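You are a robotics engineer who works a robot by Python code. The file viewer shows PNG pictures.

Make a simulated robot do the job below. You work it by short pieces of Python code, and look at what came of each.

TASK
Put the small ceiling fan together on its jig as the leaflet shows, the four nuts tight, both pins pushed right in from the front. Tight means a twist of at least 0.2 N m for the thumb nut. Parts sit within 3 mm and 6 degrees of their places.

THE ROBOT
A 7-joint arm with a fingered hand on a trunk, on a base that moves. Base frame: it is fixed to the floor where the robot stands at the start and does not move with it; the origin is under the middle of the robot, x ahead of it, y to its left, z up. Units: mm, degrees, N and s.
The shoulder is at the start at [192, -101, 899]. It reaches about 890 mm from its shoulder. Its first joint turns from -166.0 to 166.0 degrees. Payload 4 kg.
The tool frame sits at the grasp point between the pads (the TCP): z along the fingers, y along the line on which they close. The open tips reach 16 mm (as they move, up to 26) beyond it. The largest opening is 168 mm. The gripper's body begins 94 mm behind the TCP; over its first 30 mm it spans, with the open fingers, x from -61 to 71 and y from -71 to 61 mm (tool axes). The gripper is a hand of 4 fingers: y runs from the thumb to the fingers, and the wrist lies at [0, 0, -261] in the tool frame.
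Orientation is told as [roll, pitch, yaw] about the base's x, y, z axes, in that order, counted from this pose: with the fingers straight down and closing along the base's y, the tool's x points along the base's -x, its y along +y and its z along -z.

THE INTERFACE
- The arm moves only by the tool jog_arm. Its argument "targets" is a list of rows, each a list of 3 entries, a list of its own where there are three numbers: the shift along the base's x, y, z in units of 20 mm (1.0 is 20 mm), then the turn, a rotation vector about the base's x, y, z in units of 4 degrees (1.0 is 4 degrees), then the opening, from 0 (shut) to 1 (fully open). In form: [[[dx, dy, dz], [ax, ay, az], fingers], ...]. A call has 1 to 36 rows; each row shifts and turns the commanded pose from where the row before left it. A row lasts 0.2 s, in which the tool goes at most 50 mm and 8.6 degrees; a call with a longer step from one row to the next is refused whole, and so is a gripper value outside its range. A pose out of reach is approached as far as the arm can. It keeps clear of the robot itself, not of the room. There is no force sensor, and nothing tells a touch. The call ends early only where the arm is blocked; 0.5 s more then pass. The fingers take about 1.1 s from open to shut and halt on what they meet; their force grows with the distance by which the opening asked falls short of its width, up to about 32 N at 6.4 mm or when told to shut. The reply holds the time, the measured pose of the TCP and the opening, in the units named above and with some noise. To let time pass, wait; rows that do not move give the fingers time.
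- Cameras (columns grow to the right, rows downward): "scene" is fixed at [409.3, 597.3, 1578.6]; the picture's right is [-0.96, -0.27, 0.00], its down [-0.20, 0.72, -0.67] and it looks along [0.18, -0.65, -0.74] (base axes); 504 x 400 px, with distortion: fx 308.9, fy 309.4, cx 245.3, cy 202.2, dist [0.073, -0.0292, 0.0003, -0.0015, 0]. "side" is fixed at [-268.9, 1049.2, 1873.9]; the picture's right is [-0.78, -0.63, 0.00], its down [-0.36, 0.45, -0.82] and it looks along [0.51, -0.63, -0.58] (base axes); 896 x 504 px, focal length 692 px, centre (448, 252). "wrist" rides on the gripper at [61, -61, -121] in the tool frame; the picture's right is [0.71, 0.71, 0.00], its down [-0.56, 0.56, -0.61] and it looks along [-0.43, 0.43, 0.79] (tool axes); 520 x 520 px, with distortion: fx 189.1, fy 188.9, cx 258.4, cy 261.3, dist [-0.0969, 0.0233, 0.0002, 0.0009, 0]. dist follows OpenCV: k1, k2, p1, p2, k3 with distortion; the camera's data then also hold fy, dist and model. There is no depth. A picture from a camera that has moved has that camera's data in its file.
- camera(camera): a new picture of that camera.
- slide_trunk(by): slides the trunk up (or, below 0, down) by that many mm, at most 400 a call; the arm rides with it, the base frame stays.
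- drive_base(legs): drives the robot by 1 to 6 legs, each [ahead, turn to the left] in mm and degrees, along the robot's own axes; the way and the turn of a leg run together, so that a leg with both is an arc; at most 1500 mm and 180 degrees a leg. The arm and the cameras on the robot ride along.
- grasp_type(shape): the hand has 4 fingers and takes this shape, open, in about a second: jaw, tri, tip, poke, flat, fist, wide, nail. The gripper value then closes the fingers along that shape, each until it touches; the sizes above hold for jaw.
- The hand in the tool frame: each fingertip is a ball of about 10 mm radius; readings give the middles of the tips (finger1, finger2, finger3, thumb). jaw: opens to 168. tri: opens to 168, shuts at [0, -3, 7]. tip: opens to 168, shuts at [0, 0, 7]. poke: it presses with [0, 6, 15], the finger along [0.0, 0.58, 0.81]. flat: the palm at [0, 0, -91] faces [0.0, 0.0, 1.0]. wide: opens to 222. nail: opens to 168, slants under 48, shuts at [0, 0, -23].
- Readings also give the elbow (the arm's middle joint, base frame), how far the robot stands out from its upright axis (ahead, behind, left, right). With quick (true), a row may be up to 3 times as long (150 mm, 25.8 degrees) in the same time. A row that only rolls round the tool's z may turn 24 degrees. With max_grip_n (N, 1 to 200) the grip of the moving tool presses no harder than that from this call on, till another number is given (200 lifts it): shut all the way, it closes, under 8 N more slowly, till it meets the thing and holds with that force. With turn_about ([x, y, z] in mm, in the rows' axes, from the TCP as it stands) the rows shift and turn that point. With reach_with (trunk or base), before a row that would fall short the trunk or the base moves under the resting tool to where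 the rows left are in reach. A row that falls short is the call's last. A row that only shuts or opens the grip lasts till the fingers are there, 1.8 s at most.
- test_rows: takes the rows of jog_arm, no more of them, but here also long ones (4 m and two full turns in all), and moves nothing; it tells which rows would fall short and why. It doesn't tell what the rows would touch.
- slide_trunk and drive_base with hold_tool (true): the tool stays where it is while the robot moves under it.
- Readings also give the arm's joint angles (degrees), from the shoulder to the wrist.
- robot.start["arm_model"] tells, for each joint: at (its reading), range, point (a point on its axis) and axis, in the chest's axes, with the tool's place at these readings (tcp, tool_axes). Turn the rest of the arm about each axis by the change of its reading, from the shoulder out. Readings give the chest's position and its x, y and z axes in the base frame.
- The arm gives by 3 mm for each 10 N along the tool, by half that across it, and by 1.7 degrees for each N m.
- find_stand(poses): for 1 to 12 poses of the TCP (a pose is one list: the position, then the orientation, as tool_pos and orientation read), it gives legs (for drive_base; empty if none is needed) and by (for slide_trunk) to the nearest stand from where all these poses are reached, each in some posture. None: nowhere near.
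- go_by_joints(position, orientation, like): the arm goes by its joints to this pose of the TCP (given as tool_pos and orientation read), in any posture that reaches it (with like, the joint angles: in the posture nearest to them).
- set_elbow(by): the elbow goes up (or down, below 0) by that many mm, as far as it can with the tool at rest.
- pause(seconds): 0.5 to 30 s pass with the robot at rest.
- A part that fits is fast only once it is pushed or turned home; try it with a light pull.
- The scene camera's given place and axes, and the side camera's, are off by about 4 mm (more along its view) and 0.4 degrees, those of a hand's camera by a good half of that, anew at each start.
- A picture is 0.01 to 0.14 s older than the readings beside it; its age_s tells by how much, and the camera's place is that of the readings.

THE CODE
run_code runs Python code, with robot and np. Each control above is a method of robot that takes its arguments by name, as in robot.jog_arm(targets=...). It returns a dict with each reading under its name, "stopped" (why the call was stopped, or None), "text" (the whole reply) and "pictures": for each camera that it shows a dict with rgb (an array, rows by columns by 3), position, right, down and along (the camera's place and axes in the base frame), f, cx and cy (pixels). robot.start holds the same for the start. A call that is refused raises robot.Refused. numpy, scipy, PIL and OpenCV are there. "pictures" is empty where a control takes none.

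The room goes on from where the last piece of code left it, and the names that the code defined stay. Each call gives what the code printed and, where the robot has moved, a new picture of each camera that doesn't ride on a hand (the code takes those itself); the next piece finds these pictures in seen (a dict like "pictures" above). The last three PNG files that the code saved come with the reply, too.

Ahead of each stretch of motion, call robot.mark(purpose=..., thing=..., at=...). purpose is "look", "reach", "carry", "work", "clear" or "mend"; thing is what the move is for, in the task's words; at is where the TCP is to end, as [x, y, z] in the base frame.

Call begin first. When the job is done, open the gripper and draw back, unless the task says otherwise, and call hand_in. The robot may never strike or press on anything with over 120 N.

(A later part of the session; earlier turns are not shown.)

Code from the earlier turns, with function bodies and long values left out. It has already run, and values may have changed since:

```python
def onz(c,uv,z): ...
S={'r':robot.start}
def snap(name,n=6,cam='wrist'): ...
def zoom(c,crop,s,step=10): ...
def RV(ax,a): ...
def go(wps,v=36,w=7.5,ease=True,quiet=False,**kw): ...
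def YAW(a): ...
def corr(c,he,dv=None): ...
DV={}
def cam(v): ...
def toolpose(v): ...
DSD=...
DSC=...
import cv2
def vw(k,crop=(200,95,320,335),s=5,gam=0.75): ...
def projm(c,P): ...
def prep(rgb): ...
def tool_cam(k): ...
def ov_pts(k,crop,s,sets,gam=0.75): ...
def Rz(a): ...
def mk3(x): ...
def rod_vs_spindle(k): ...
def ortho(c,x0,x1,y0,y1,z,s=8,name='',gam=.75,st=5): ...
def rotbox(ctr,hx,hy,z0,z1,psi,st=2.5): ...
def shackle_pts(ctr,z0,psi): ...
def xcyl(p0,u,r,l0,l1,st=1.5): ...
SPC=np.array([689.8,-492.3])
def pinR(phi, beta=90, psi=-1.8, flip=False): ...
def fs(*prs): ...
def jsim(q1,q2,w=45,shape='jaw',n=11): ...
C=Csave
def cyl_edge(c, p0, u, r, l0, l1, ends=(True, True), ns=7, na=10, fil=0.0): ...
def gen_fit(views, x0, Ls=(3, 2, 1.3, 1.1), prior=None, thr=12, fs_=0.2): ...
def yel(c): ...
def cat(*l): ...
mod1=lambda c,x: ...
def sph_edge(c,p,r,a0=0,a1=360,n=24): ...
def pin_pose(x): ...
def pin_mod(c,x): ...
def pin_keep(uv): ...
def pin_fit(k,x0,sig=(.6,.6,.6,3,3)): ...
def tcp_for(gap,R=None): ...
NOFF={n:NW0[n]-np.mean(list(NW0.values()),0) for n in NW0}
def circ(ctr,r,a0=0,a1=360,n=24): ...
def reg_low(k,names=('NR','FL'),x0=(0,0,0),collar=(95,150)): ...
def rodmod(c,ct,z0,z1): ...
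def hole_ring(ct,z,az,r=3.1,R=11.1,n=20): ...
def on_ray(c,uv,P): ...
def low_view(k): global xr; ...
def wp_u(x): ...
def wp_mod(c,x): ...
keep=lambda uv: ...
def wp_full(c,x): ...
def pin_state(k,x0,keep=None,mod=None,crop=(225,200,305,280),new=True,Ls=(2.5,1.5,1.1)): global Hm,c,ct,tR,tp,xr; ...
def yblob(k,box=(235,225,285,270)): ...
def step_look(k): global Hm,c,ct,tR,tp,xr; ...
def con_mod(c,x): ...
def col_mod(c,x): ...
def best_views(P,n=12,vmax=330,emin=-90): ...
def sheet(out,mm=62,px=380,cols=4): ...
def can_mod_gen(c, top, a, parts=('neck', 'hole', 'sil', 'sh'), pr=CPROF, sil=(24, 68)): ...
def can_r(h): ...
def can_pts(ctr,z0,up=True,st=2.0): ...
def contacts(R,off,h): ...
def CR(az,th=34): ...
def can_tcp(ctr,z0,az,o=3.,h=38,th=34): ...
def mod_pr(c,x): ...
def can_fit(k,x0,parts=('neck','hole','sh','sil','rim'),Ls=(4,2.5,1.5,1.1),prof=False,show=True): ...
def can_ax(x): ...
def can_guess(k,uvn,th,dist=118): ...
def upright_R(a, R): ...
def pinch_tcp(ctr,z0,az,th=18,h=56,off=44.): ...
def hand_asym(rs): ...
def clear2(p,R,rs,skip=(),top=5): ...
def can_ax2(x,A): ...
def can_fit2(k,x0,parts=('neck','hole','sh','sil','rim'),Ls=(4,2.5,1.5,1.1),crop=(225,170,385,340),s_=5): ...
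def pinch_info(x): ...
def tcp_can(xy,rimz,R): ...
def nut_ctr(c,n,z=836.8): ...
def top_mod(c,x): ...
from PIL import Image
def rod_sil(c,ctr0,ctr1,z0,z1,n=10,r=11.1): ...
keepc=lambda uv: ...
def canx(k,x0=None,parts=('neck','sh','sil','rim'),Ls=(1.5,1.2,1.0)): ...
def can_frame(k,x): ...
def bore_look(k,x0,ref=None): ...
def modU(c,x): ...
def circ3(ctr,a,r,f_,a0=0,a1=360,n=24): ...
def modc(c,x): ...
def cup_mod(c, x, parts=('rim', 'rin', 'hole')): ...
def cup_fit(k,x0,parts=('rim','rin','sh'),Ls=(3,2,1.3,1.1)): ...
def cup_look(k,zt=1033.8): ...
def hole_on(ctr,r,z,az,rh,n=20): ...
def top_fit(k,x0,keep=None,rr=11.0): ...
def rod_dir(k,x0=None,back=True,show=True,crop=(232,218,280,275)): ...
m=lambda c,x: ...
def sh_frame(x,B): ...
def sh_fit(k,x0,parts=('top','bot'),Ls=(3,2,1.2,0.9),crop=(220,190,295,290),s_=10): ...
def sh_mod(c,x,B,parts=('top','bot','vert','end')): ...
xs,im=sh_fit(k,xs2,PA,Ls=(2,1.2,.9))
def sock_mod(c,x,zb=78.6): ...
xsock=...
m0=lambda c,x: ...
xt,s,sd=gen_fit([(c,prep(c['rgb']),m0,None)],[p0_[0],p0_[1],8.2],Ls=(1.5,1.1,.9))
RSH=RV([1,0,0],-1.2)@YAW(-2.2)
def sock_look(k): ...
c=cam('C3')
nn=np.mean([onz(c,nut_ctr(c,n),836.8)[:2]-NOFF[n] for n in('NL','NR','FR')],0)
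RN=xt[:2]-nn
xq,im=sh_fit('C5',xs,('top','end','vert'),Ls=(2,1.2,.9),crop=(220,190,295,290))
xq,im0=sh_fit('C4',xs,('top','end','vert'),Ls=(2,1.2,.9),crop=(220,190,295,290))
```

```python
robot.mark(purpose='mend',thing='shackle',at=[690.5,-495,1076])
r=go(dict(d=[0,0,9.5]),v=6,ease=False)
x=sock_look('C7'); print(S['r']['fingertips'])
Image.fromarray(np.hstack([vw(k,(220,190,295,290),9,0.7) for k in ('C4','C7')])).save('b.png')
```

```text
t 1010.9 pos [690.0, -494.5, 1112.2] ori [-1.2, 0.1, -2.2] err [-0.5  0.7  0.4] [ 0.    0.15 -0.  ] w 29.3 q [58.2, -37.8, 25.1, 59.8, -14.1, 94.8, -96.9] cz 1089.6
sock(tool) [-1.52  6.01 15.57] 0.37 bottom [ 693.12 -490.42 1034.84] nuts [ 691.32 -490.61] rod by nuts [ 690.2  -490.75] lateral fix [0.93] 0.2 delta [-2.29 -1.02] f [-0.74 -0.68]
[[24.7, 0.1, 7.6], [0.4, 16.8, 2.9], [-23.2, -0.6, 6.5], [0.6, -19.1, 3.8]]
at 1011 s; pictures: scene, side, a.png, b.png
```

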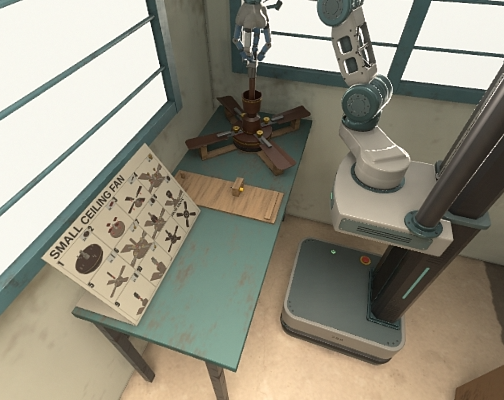

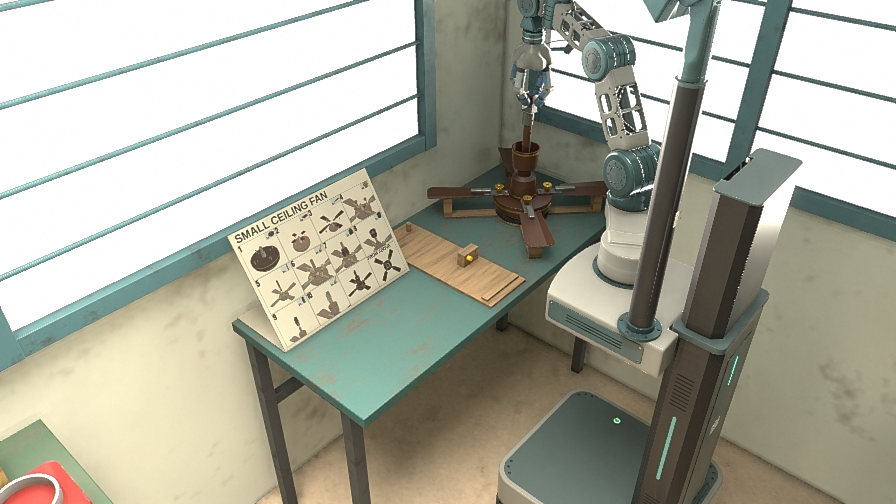

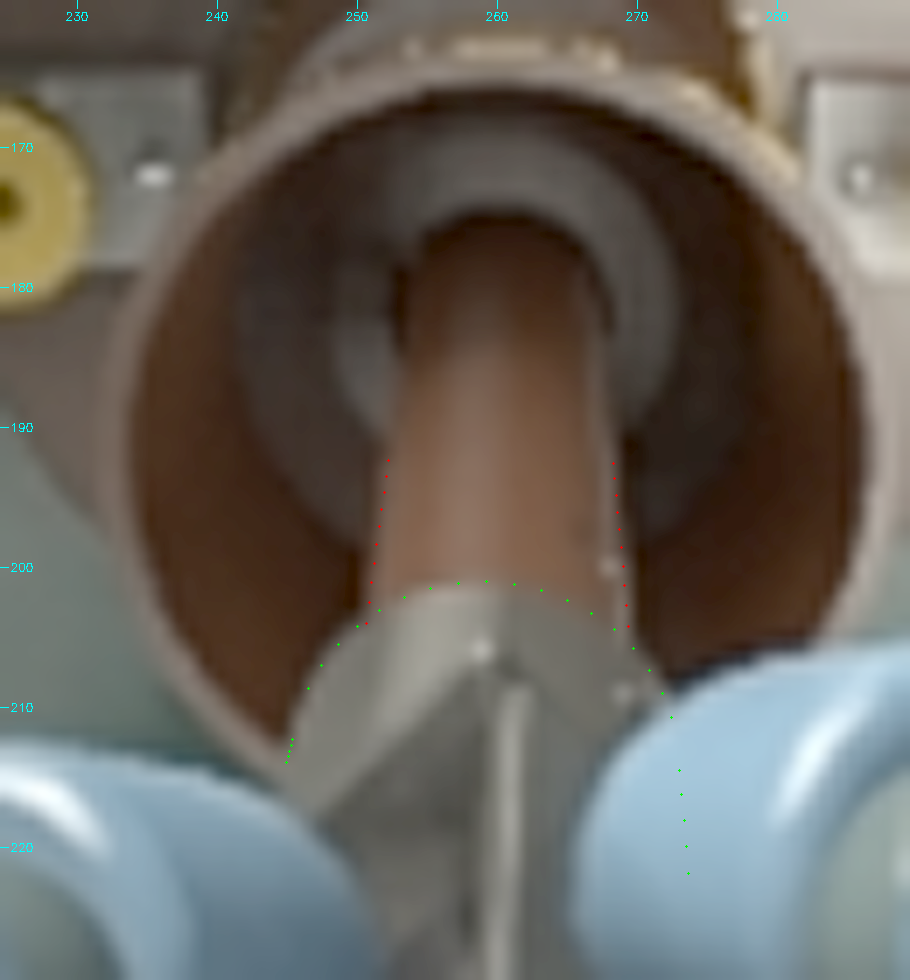

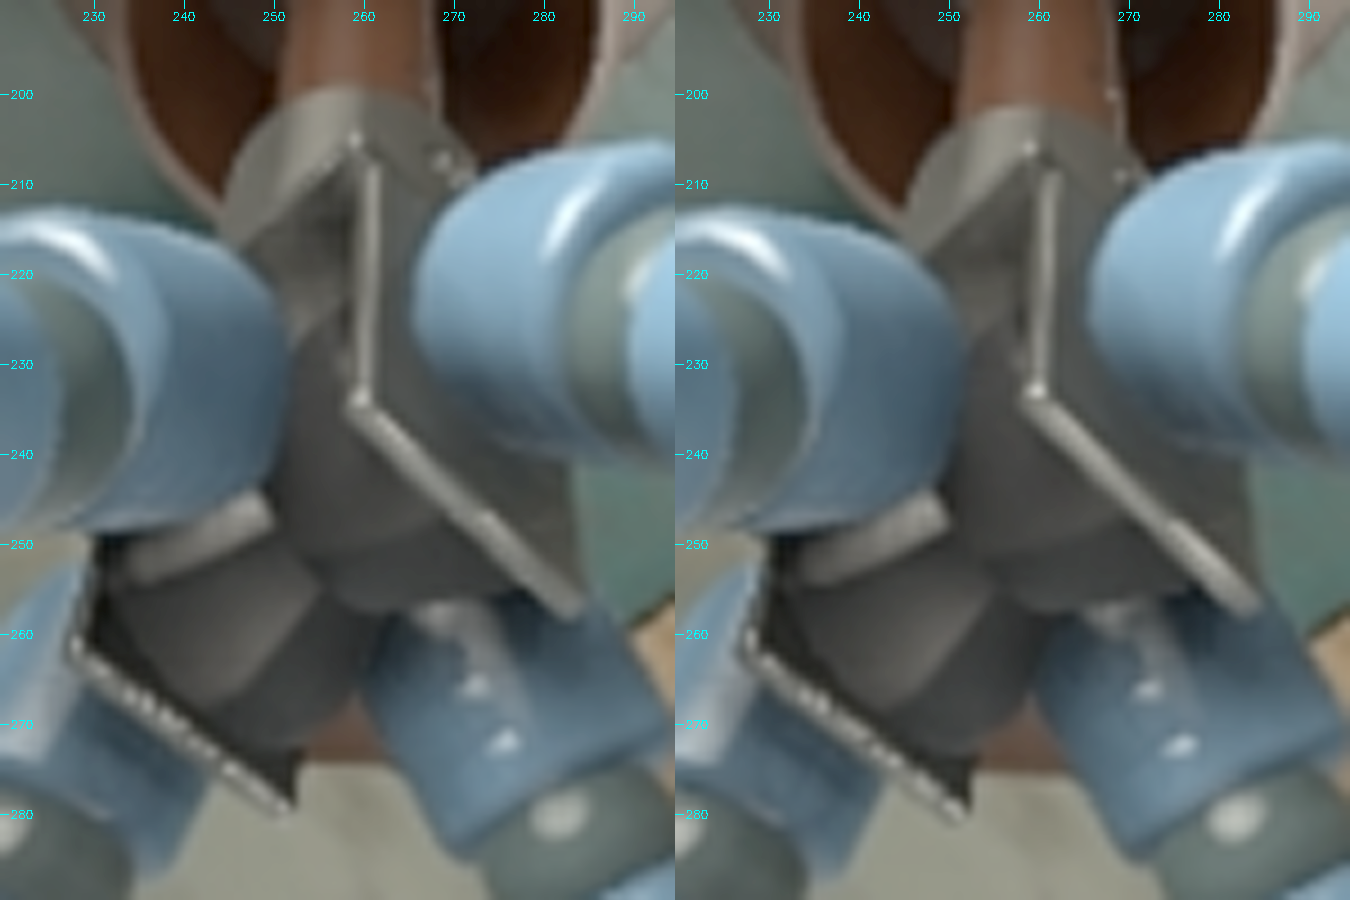

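```python
cd=corr(snap('C7d',30,'side'),np.zeros(6),DSD); cs=corr(snap('C7s',30,'scene'),np.zeros(6),DSC)
ims=[]
for c,w_ in ((cd,16),(cs,12)):
    u=projm(c,np.r_[SPC,1033.5])[0]; print(u); u=u.astype(int); s_=int(28*16/w_)
    ims.append(cv2.resize((255*(zoom(c,(u[0]-w_,u[1]-w_-4,u[0]+w_,u[1]+w_+4),22,5)/255.)**0.7).astype('uint8'),(704,900)))
Image.fromarray(np.hstack(ims)).save('a.png')
u=projm(cd,np.r_[SPC,1033.5])[0].astype(int); np.set_printoptions(linewidth=200)
print(np.arange(u[0]-9,u[0]+10))
for y in range(u[1]-12,u[1]+14): print(y,cd['rgb'][y,u[0]-9:u[0]+10,1])
```

```text
[527.48 124.53]
[252.08  76.66]
[518 519 520 521 522 523 524 525 526 527 528 529 530 531 532 533 534 535 536]
112 [ 98  99 102 105 105  74  71  84  96 107  83  72  72 114 195 175 173 152  81]
113 [ 97  99 102 105 106  77  88  90  74  74  95 104 117 191 187 251  94  54  50]
114 [ 98  99 102 105 103  78  90  90  76  66  60  65  63  82 114 255  91  47  61]
115 [ 98  98 103 105 102  78  92  89  80  71  74  60  60  51  95 255  88  52  62]
116 [ 99 100 102 105 101  78  88  84  79  73  80  73  63  64 115 255  84  52  61]
117 [101 101 103 106  94  78  88  84  77  71  78  73  68  69 157 226  74  51  57]
118 [102 102 105 106  85  78  88  84  77  72  77  70  68  79 199 177  62  54  60]
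119 [102 102 104 107  83  79  89  84  77  73  76  70  69  85 202 146  54  52  62]
120 [101 102 105 107  82  82  89  84  77  73  76  69  70  59  77 128  61  50  58]
121 [101 102 103 107  82  85  91  85  78  75  76  69  68  78 172 114  87  83  81]
122 [100 101 103 107  77  86  87  81  75  75  76  70  68  91 246  99  85  89  89]
123 [101 102 104 107  75  87  88  82  77  75  74  70  65  89 233  97  86  90  91]
124 [101 103 107 107 101  95  88  85  80  79  75  71  70 109 190  93  90  91  92]
125 [101 102 108 105 108 113  47  32  71  75  69  67  58 105  98  85  91  92  93]
126 [101 103 105 104 106 101  55  42  37  41  39  35  60 141  94  93  95  95  97]
127 [100 102 103 104 107  94  54  53  48  49  46  41  53 136  95  97  98  98  99]
128 [102 103 103 104 107  88  52  51  49  50  46  43  53 127  97  99  97  98  98]
129 [104 104 103 104 107  76  50  51  49  48  46  40  56 122  99 103 102  99  98]
130 [104 104 104 103 108  71  49  50  48  47  43  42  83 120 100 101 101 100  99]
131 [105 105 104 103 108  71  48  49  47  47  41  43  97 116 100 100 101 101 100]
132 [106 107 104 102 107  68  48  49  46  45  41  40  66 117 101  99 100 101 101]
133 [105 105 104 102 106  63  48  47  46  45  42  32  38 118 105 101 101 102 101]
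134 [104 105 103 100 106  59  47  46  45  44  40  43  98 108 104 104 103 103 103]
135 [103 103 100  98 105  58  48  47  45  43  38  43 117 106 106 104 104 104 104]
136 [100  99  97  96 107  56  47  46  44  43  37  40 114 102 103 104 105 105 105]
137 [ 97  97  97  97 101  53  47  46  44  40  36  42 111  99 101 102 104 105 106]
at 1011 s; pictures: a.png
```

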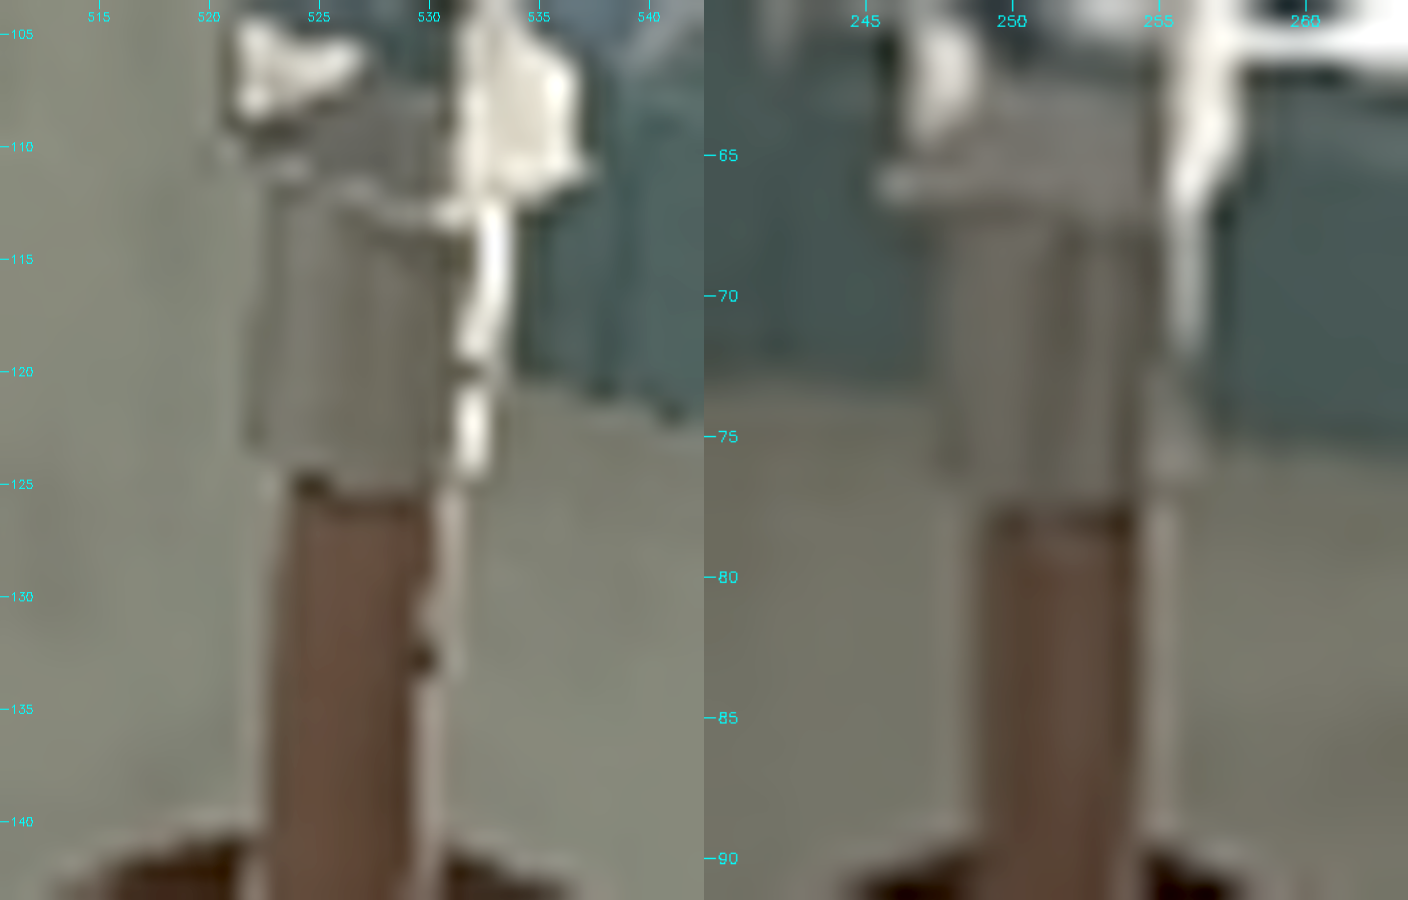

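```python
bT=np.array([-0.85,5.3,76.3]); bw=C['p']+C['R']@bT
RSH=RV([1,0,0],-3.3)@YAW(-2.2)
pn=bw+np.array([-1.5,-0.3,-1.0])-RSH@bT
r=go(dict(p=pn,R=RSH,n=2),v=4,ease=False)
def side_off(tag):
    cd=corr(snap(tag,24,'side'),np.zeros(6),DSD); g=cd['rgb'][...,1].astype(float)
    # left silhouettes: sub-pixel by linear coverage
    def edge(y,x0=519,x1=526):
        row=g[y,x0:x1+1]; bg=np.mean(row[:2])+1.5; i=np.argmax(row<bg-7); fg=min(row[i+1],row[i]); 
        if row[i+1]>row[i]: fg=row[i]-0; 
        cov=np.clip((bg-row[i])/(bg-fg),0,1)+np.clip((bg-row[i-1])/(bg-fg),0,1); return x0+i+.5-cov
    E={y:round(float(edge(y)),2) for y in range(113,139)}; print(E)
    u=projm(cd,np.r_[SPC,1033.5])[0].astype(int)
    Image.fromarray((255*(zoom(cd,(u[0]-16,u[1]-20,u[0]+16,u[1]+20),22,5)/255.)**0.7).astype('uint8')).save('b.png')
    for y in range(116,134): print(y,cd['rgb'][y,519:536,1])
x=sock_look('C8'); side_off('C8d')
```

```text
t 1011.9 pos [689.3, -491.9, 1112.9] ori [-3.2, 0.0, -2.1] err [0.3  0.8  2.02] [0.1  0.12 0.1 ] w 29.2 q [63.0, -43.1, 28.1, 55.1, -28.0, 96.5, -82.7] cz 1089.7
sock(tool) [-1.67  5.76 15.57] 0.32 bottom [ 690.24 -490.73 1034.08] nuts [ 690.18 -491.21] rod by nuts [ 689.07 -491.35] lateral fix [0.92] 0.38 delta [-0.61 -1.35] f [-0.79 -0.61]
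{113: 522.5, 114: 522.5, 115: 522.5, 116: 522.5, 117: 522.5, 118: 522.5, 119: 522.5, 120: 522.5, 121: 522.5, 122: 522.5, 123: 522.44, 124: 522.6, 125: 523.48, 126: 523.67, 127: 523.47, 128: 523.2, 129: 523.07, 130: 522.9, 131: 522.88, 132: 522.85, 133: 522.79, 134: 522.68, 135: 522.64, 136: 522.63, 137: 522.63, 138: 522.61}
116 [100 102 105 105  82  86  89  82  78  76  73  62  55  93 255 121  50]
117 [100 103 104 104  80  85  86  81  77  75  76  70  62  97 255 101  47]
118 [101 103 104 106  79  86  85  80  76  74  76  69  62  98 255  89  49]
119 [102 103 104 107  80  85  83  79  73  76  74  68  66 117 255  86  48]
120 [102 102 104 104  81  85  83  77  73  77  72  68  65  63 181  63  47]
121 [101 101 104 105  81  85  82  77  73  77  70  68  64  83 199  90  79]
122 [101 102 104 108  81  85  82  77  74  78  72  68  74 164 205  90  85]
123 [102 104 104 103  81  86  83  79  75  79  71  67  73 172 173  88  88]
124 [104 107 106 106  89  86  84  80  76  79  72  68  78 187 131  86  90]
125 [102 107 107 107 105  47  74  76  79  80  74  68  81 133  92  87  92]
126 [103 105 105 107 109  52  41  39  37  40  38  53 134  96  92  95  95]
127 [103 105 105 107  99  52  47  46  46  45  41  51 131  94  95  97  98]
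128 [104 104 106 109  89  50  50  49  48  46  43  53 127  95  97  98  97]
129 [104 104 105 109  81  49  48  47  47  45  41  53 119  97 101 100  99]
130 [105 104 104 110  71  48  48  46  46  44  41  74 124  98 101 100 100]
131 [105 104 103 109  69  46  48  45  46  45  43  83 120  97  99 100 101]
132 [106 104 102 109  67  46  46  45  45  44  41  60 113  96  98 100 102]
133 [106 106 103 108  64  46  46  45  45  44  34  35 115 101 101 101 101]
at 1012 s; pictures: scene, side, a.png, b.png
```

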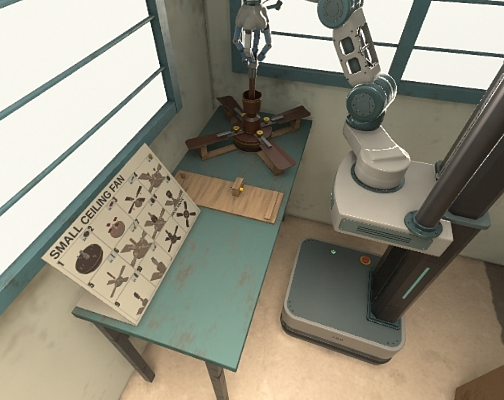

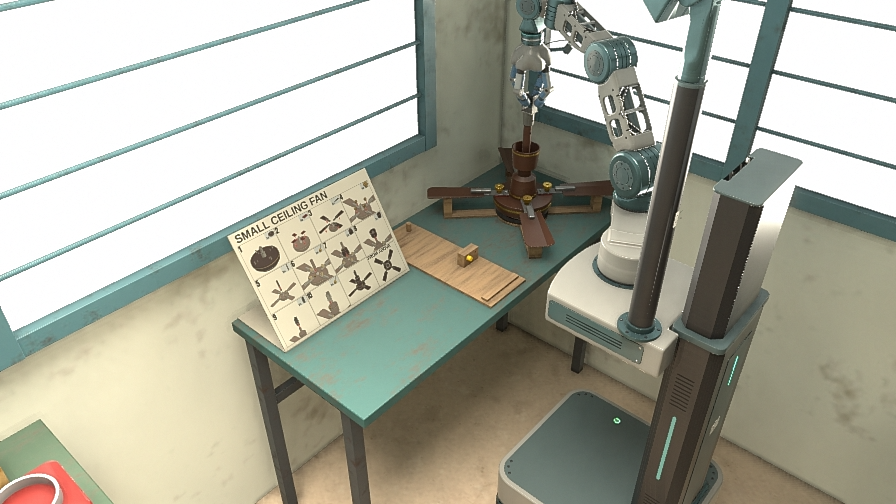

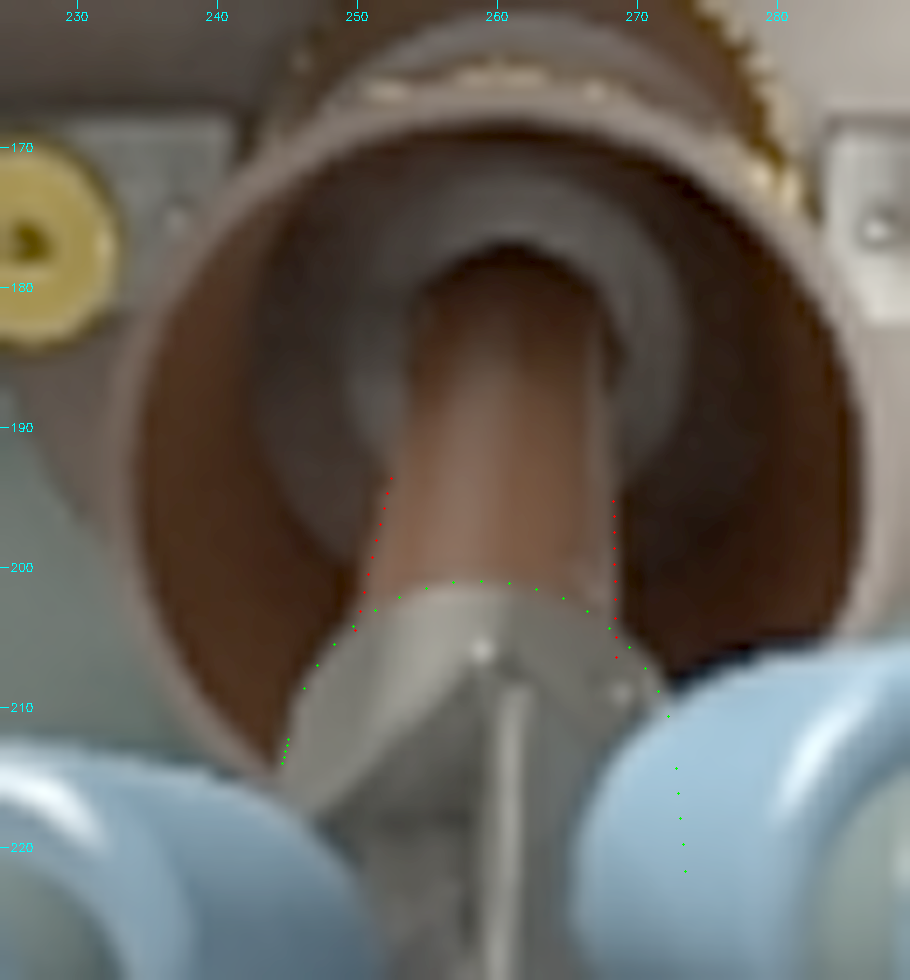

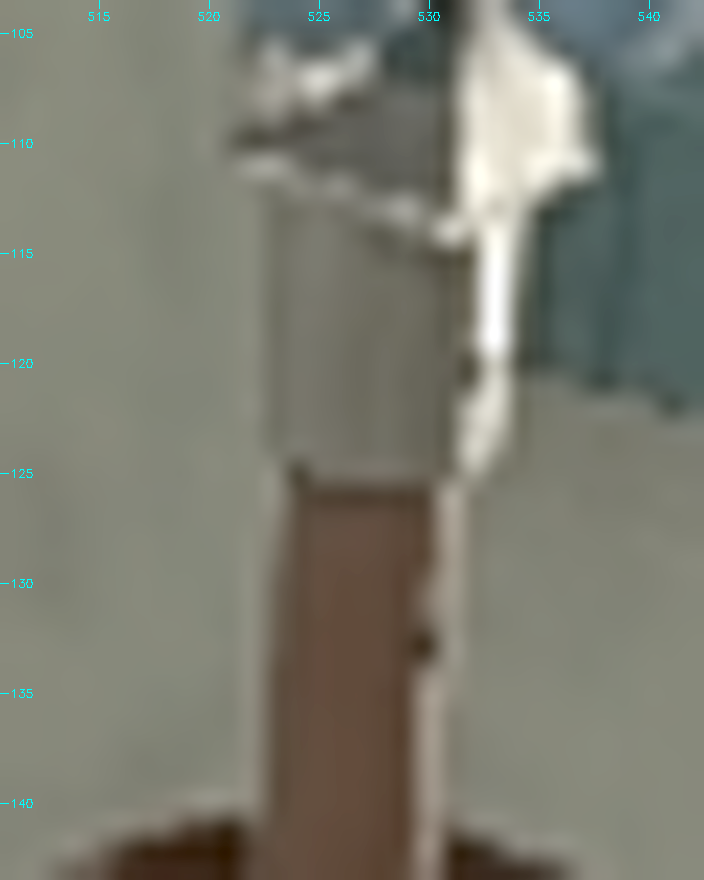

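```python
robot.mark(purpose='carry',thing='shackle',at=[689.5,-493,1075])
r=go([dict(d=[0.45,-0.5,-1.0],n=1),dict(d=[0,0,-5],n=2)],v=4,ease=False)
x=sock_look('C9'); side_off('C9d')
```

```text
t 1013.0 pos [688.7, -493.3, 1104.5] ori [-3.2, 0.0, -2.0] err [-0.75 -0.1  -0.38] [0.1  0.12 0.2 ] w 29.2 q [64.8, -44.9, 29.5, 54.4, -30.8, 95.8, -79.8] cz 1089.7
sock(tool) [-1.85  5.81 15.57] 0.33 bottom [ 690.18 -491.22 1027.97] nuts [ 689.29 -490.97] rod by nuts [ 688.18 -491.12] lateral fix [1.48] 0.5 delta [-1.08 -1.06] f [-0.78 -0.63]
{113: 520.41, 114: 524.04, 115: 523.5, 116: 522.79, 117: 522.74, 118: 522.61, 119: 522.5, 120: 522.5, 121: 522.5, 122: 522.27, 123: 522.01, 124: 521.58, 125: 521.5, 126: 522.05, 127: 523.23, 128: 523.25, 129: 523.13, 130: 522.96, 131: 522.9, 132: 522.86, 133: 522.8, 134: 522.68, 135: 522.66, 136: 522.65, 137: 522.62, 138: 522.58}
116 [ 98 101 105 103  89  84  85  77 106  88 111 121 208 179 249  94  42]
117 [100 101 104 106  89  85  85  74  67  57  60  60  68 100 255  84  48]
118 [101 102 105 109  87  85  82  77  70  71  59  59  47  88 255  83  52]
119 [101 102 105 106  85  86  84  79  73  80  72  63  58  89 251  80  48]
120 [103 102 105 104  83  87  83  79  73  80  71  67  62 105 230  77  47]
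121 [101 103 105 104  82  85  83  76  72  77  69  67  69 145 216  90  79]
122 [100 103 105  98  81  86  81  76  73  76  70  69  68 118 186  85  84]
123 [101 105 106  92  79  83  80  76  73  74  68  67  57  64 159  88  88]
124 [101 105 108  80  78  85  79  74  73  75  70  67  76 159 136  85  89]
125 [102 106 108  74  76  85  79  76  72  73  69  67  79 192 117  84  90]
126 [102 104 107  93  79  83  78  75  71  74  68  66  78 199 110  89  93]
127 [102 103 107 108  97  78  79  77  74  76  68  65  82 141  92  93  96]
128 [102 102 106 109  89  46  40  45  46  54  48  63 129  97  95  97  97]
129 [104 104 106 109  83  45  43  42  43  41  37  53 122  97 103 102  99]
130 [105 104 104 109  73  45  46  44  46  43  40  73 125  99 101 102 100]
131 [104 104 103 109  69  45  45  44  44  42  42  81 119  98  99 100 101]
132 [104 104 102 107  66  44  45  43  44  43  39  58 114  97  98 100 102]
133 [104 103 102 106  63  45  45  43  44  42  32  35 115 100 101 102 101]
at 1013 s; pictures: scene, side, a.png, b.png
```

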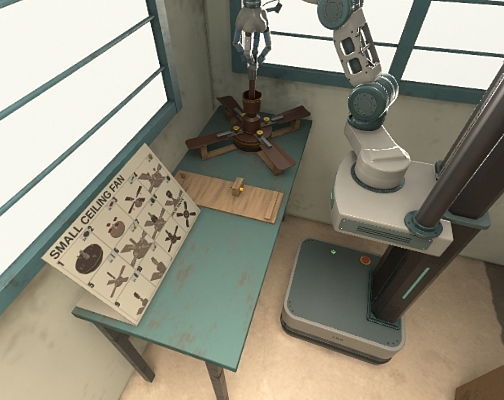

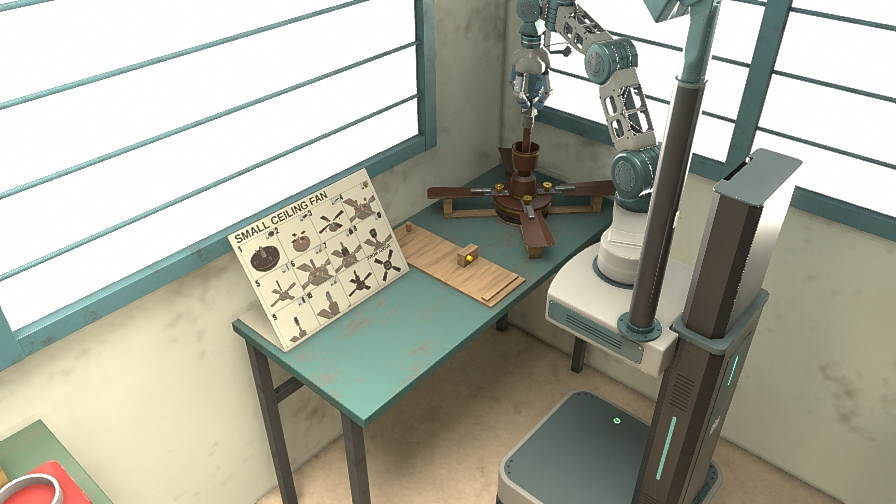

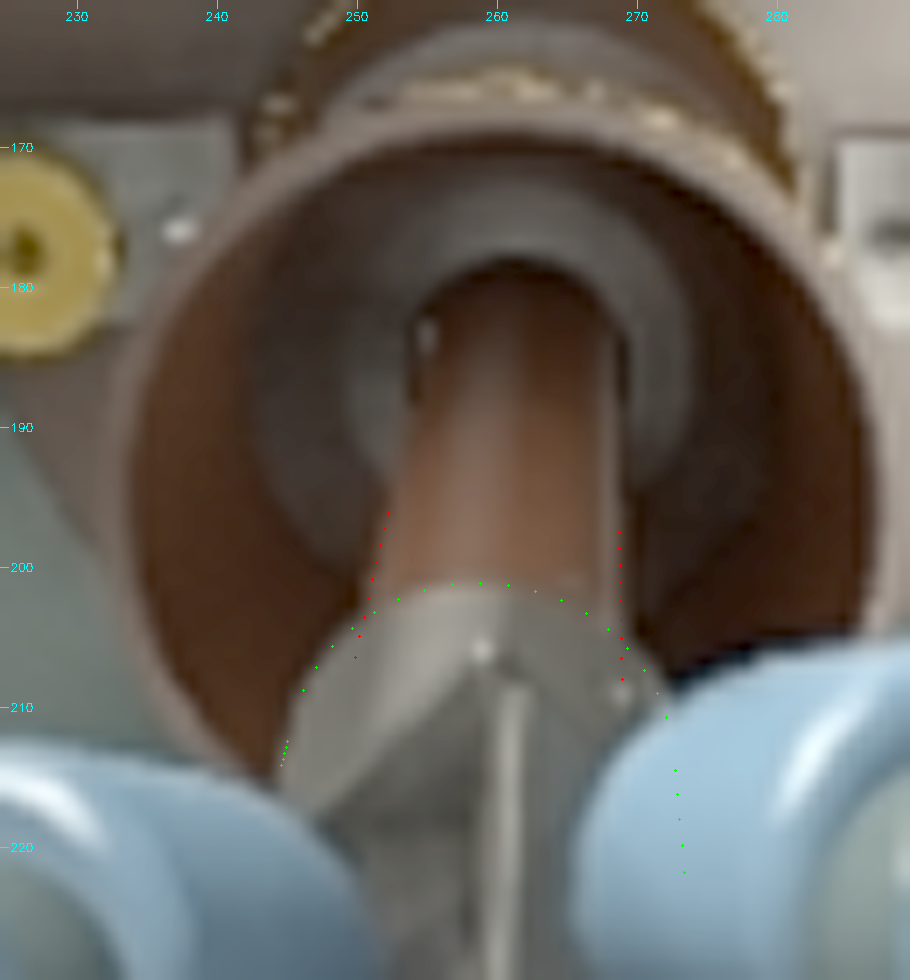

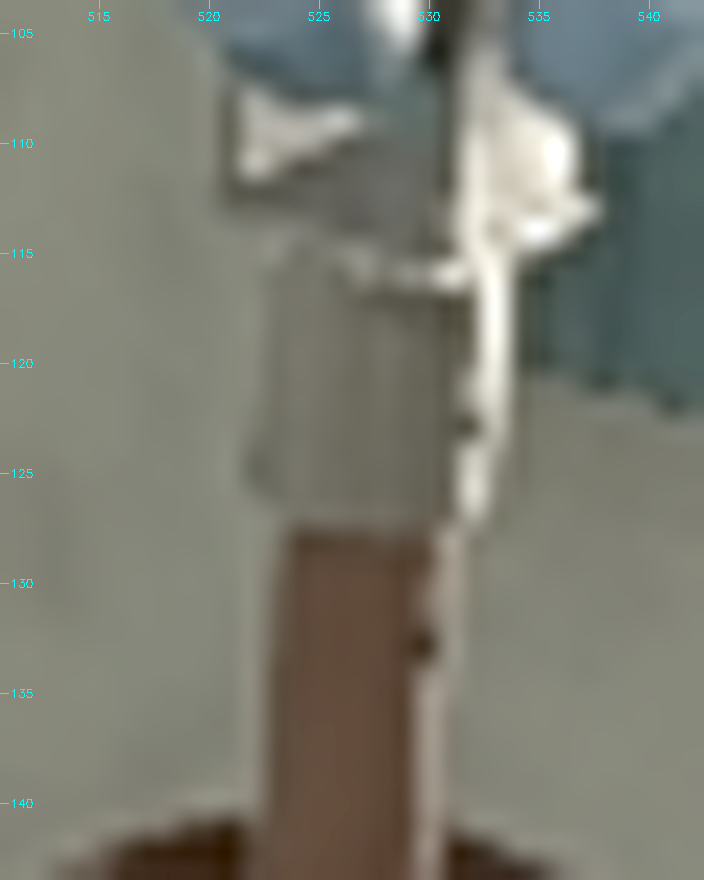

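```python
r=go([dict(d=[0.2,-0.2,-8],v=5),dict(d=[0,0,-19],v=8)],v=8,ease=False)
k='Ca'; snap(k,10); DV[k]=np.zeros(6); print(toolpose(k)[0],S['r']['fingertips'])
Image.fromarray(np.hstack([vw(k_,(220,170,295,290),8,0.7) for k_ in ('C9',k)])).save('a.png')
```

```text
t 1014.4 pos [689.8, -492.7, 1078.7] ori [-3.2, 0.0, -2.0] err [0.15 0.7  0.82] [0.1  0.12 0.2 ] w 29.5 q [72.2, -53.0, 35.9, 49.5, -40.1, 94.7, -69.9] cz 1089.7
[ 688.97 -492.86 1079.01] [[24.9, 0.1, 5.3], [0.2, 16.4, 4.6], [-23.2, -0.6, 6.5], [0.6, -19.1, 3.8]]
at 1014 s; pictures: scene, side, a.png
```

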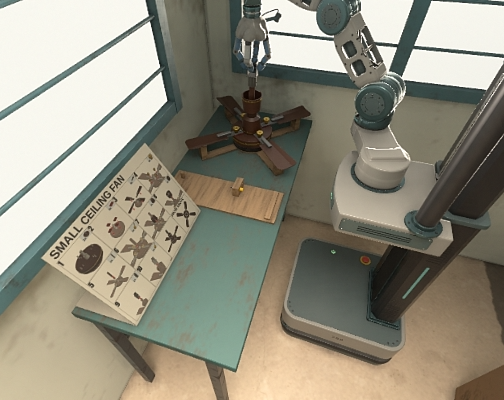

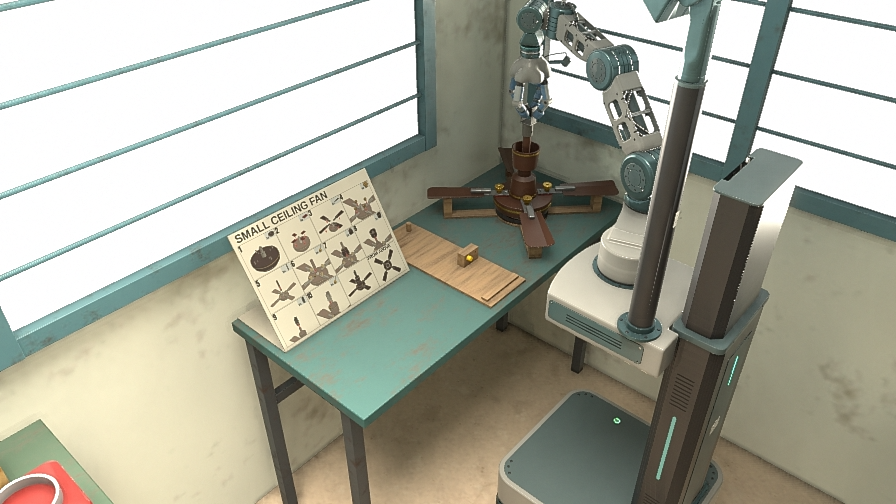

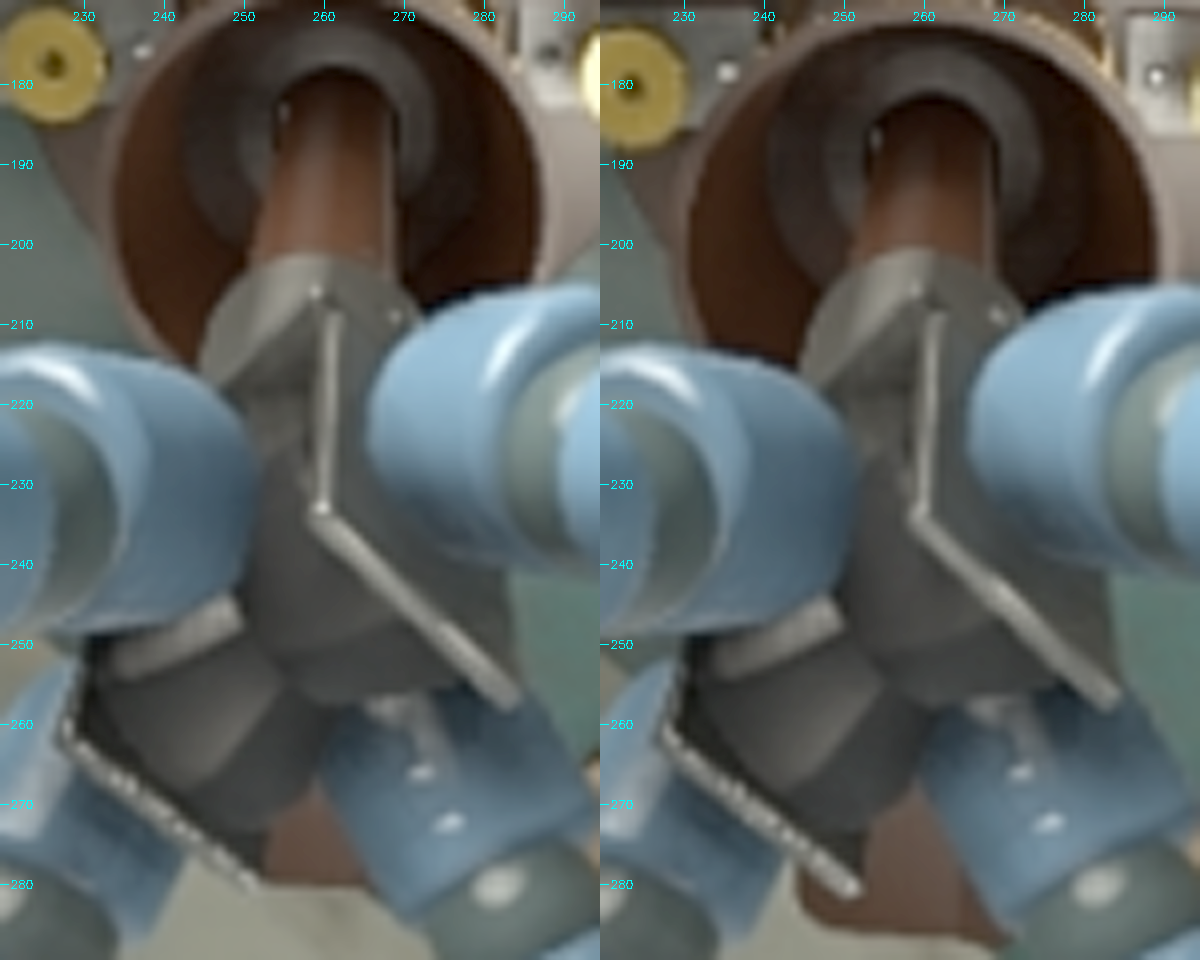

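```python
print('elbow',S['r'].get('elbow'))
r=go(dict(d=[0,0,-5.2]),v=3,ease=False)
k='Cb'; snap(k,12); DV[k]=np.zeros(6); tp,Rt=toolpose(k); print(tp,S['r']['fingertips'],S['r'].get('elbow'))
def sh_corners(k,pts,z=-10.5):
    tc=tool_cam(k); Q=np.array([onz(tc,p,z) for p in pts]); return Q
def bright_line(c,a,b,n=9,w=2.5):
    g=cv2.cvtColor(c['rgb'],cv2.COLOR_RGB2GRAY).astype('float32'); a=np.array(a,float); b=np.array(b,float); t=(b-a)/np.linalg.norm(b-a); nr=np.array([-t[1],t[0]]); out=[]
    for u in np.linspace(.12,.88,n):
        s=np.linspace(-w,w,41); P=(a+(b-a)*u)[None]+s[:,None]*nr; v=cv2.remap(g,P[:,0].astype('float32')[None],P[:,1].astype('float32')[None],cv2.INTER_CUBIC)[0]
        thr=max(v[:6].mean(),v[-6:].mean()); thr=thr+0.3*(v.max()-thr); ww=np.clip(v-thr,0,None); out.append((P*ww[:,None]).sum(0)/ww.sum())
    return np.array(out)
def sh_yaw(k,L1,L2,ztop):
    c=cam(k); res=[]
    for a,b in (L1,L2):
        Q=onz(c,bright_line(c,a,b),ztop); d=np.linalg.svd(Q-Q.mean(0))[2][0]; d*=np.sign(d[1]); res.append((round(float(np.degrees(np.arctan2(d[1],d[0]))-90),2),Q.mean(0)[:2]))
    print(k,res)
for kk in ['Ca','Cb']: sh_yaw(kk,((259.5,233.5),(284,257.5)),((228,261.5),(251.7,280.6)),toolpose(kk)[0][2]+10.7)
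sh_yaw('C0',((257.8,232.3),(284,254.7)),((226,259.8),(251.5,278)),836.3); sh_yaw('Bz',((255.4,205.8),(275.3,223.2)),((231.4,229.3),(250.6,245.0)),836)
Image.fromarray(np.hstack([vw(k_,(220,170,295,290),8,0.7) for k_ in ('Ca',k)])).save('a.png')
```

```text
elbow [425.1, -420.5, 1283.2]
t 1015.3 pos [689.1, -492.3, 1073.8] ori [-3.2, 0.0, -2.0] err [-0.55  1.1   1.12] [0.1  0.12 0.2 ] w 29.5 q [74.0, -54.9, 37.3, 48.3, -41.7, 94.5, -68.1] cz 1089.7
[ 688.08 -492.87 1073.92] [[24.9, 0.1, 5.3], [0.2, 16.4, 4.6], [-23.2, -0.6, 6.5], [0.6, -19.1, 3.8]] [426.7, -427.7, 1277.5]
Ca [(-2.58, array([ 672.94, -491.7 ])), (-2.74, array([ 706.33, -492.84]))]
Cb [(-2.57, array([ 672.03, -491.69])), (-2.87, array([ 705.39, -492.87]))]
C0 [(-5.49, array([ 569.25, -116.47])), (-2.78, array([ 602.12, -118.2 ]))]
Bz [(-0.94, array([ 566.76, -115.85])), (1.44, array([ 601.67, -116.83]))]
at 1015 s; pictures: scene, side, a.png
```

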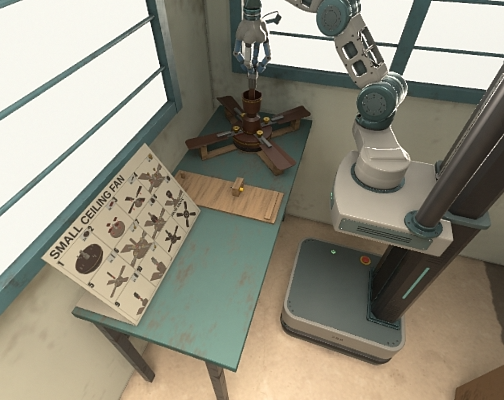

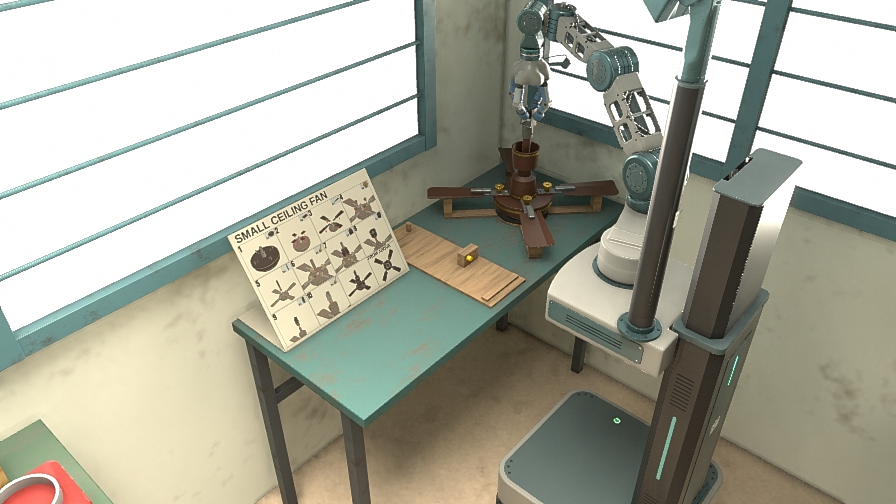

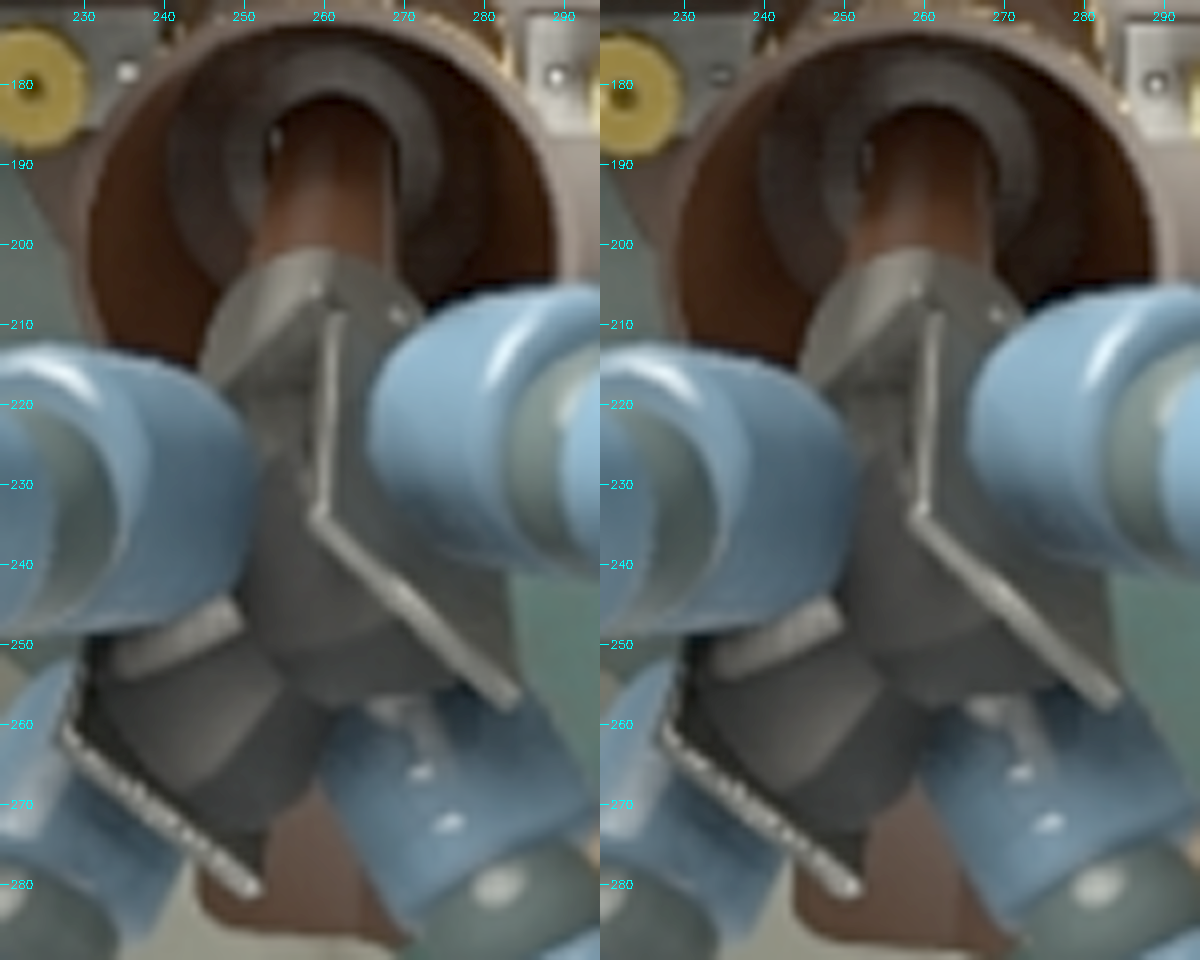

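```python
r=go(dict(d=[0.3,0,-3.2],R=Rz(0.3)@C['R']),v=3.2,ease=False)
k='Cc'; snap(k,12); DV[k]=np.zeros(6); tp,Rt=toolpose(k); print(tp,S['r']['fingertips'])
sh_yaw(k,((259.5,233.5),(284,257.5)),((228,261.5),(251.7,280.6)),tp[2]+10.7)
cd=corr(snap('Ccd',24,'side'),np.zeros(6),DSD); u=projm(cd,np.r_[SPC,1020])[0].astype(int)
Image.fromarray((255*(zoom(cd,(u[0]-16,u[1]-20,u[0]+16,u[1]+20),22,5)/255.)**0.7).astype('uint8')).save('b.png')
Image.fromarray(np.hstack([vw(k_,(220,170,295,290),8,0.7) for k_ in ('Cb',k)])).save('a.png')
```

```text
t 1016.3 pos [689.2, -492.0, 1073.3] ori [-3.2, -0.1, -2.0] err [-0.75  1.4   3.82] [ 0.1   0.02 -0.1 ] w 29.4 q [74.3, -55.2, 37.6, 48.0, -42.0, 94.5, -67.7] cz 1089.7
[ 687.92 -493.17 1072.64] [[24.9, 0.1, 5.3], [0.2, 16.4, 4.6], [-23.2, -0.6, 6.5], [-0.1, -17.2, 4.7]]
Cc [(-3.72, array([ 671.98, -491.99])), (-4.14, array([ 705.62, -493.1 ]))]
at 1016 s; pictures: scene, side, b.png, a.png
```

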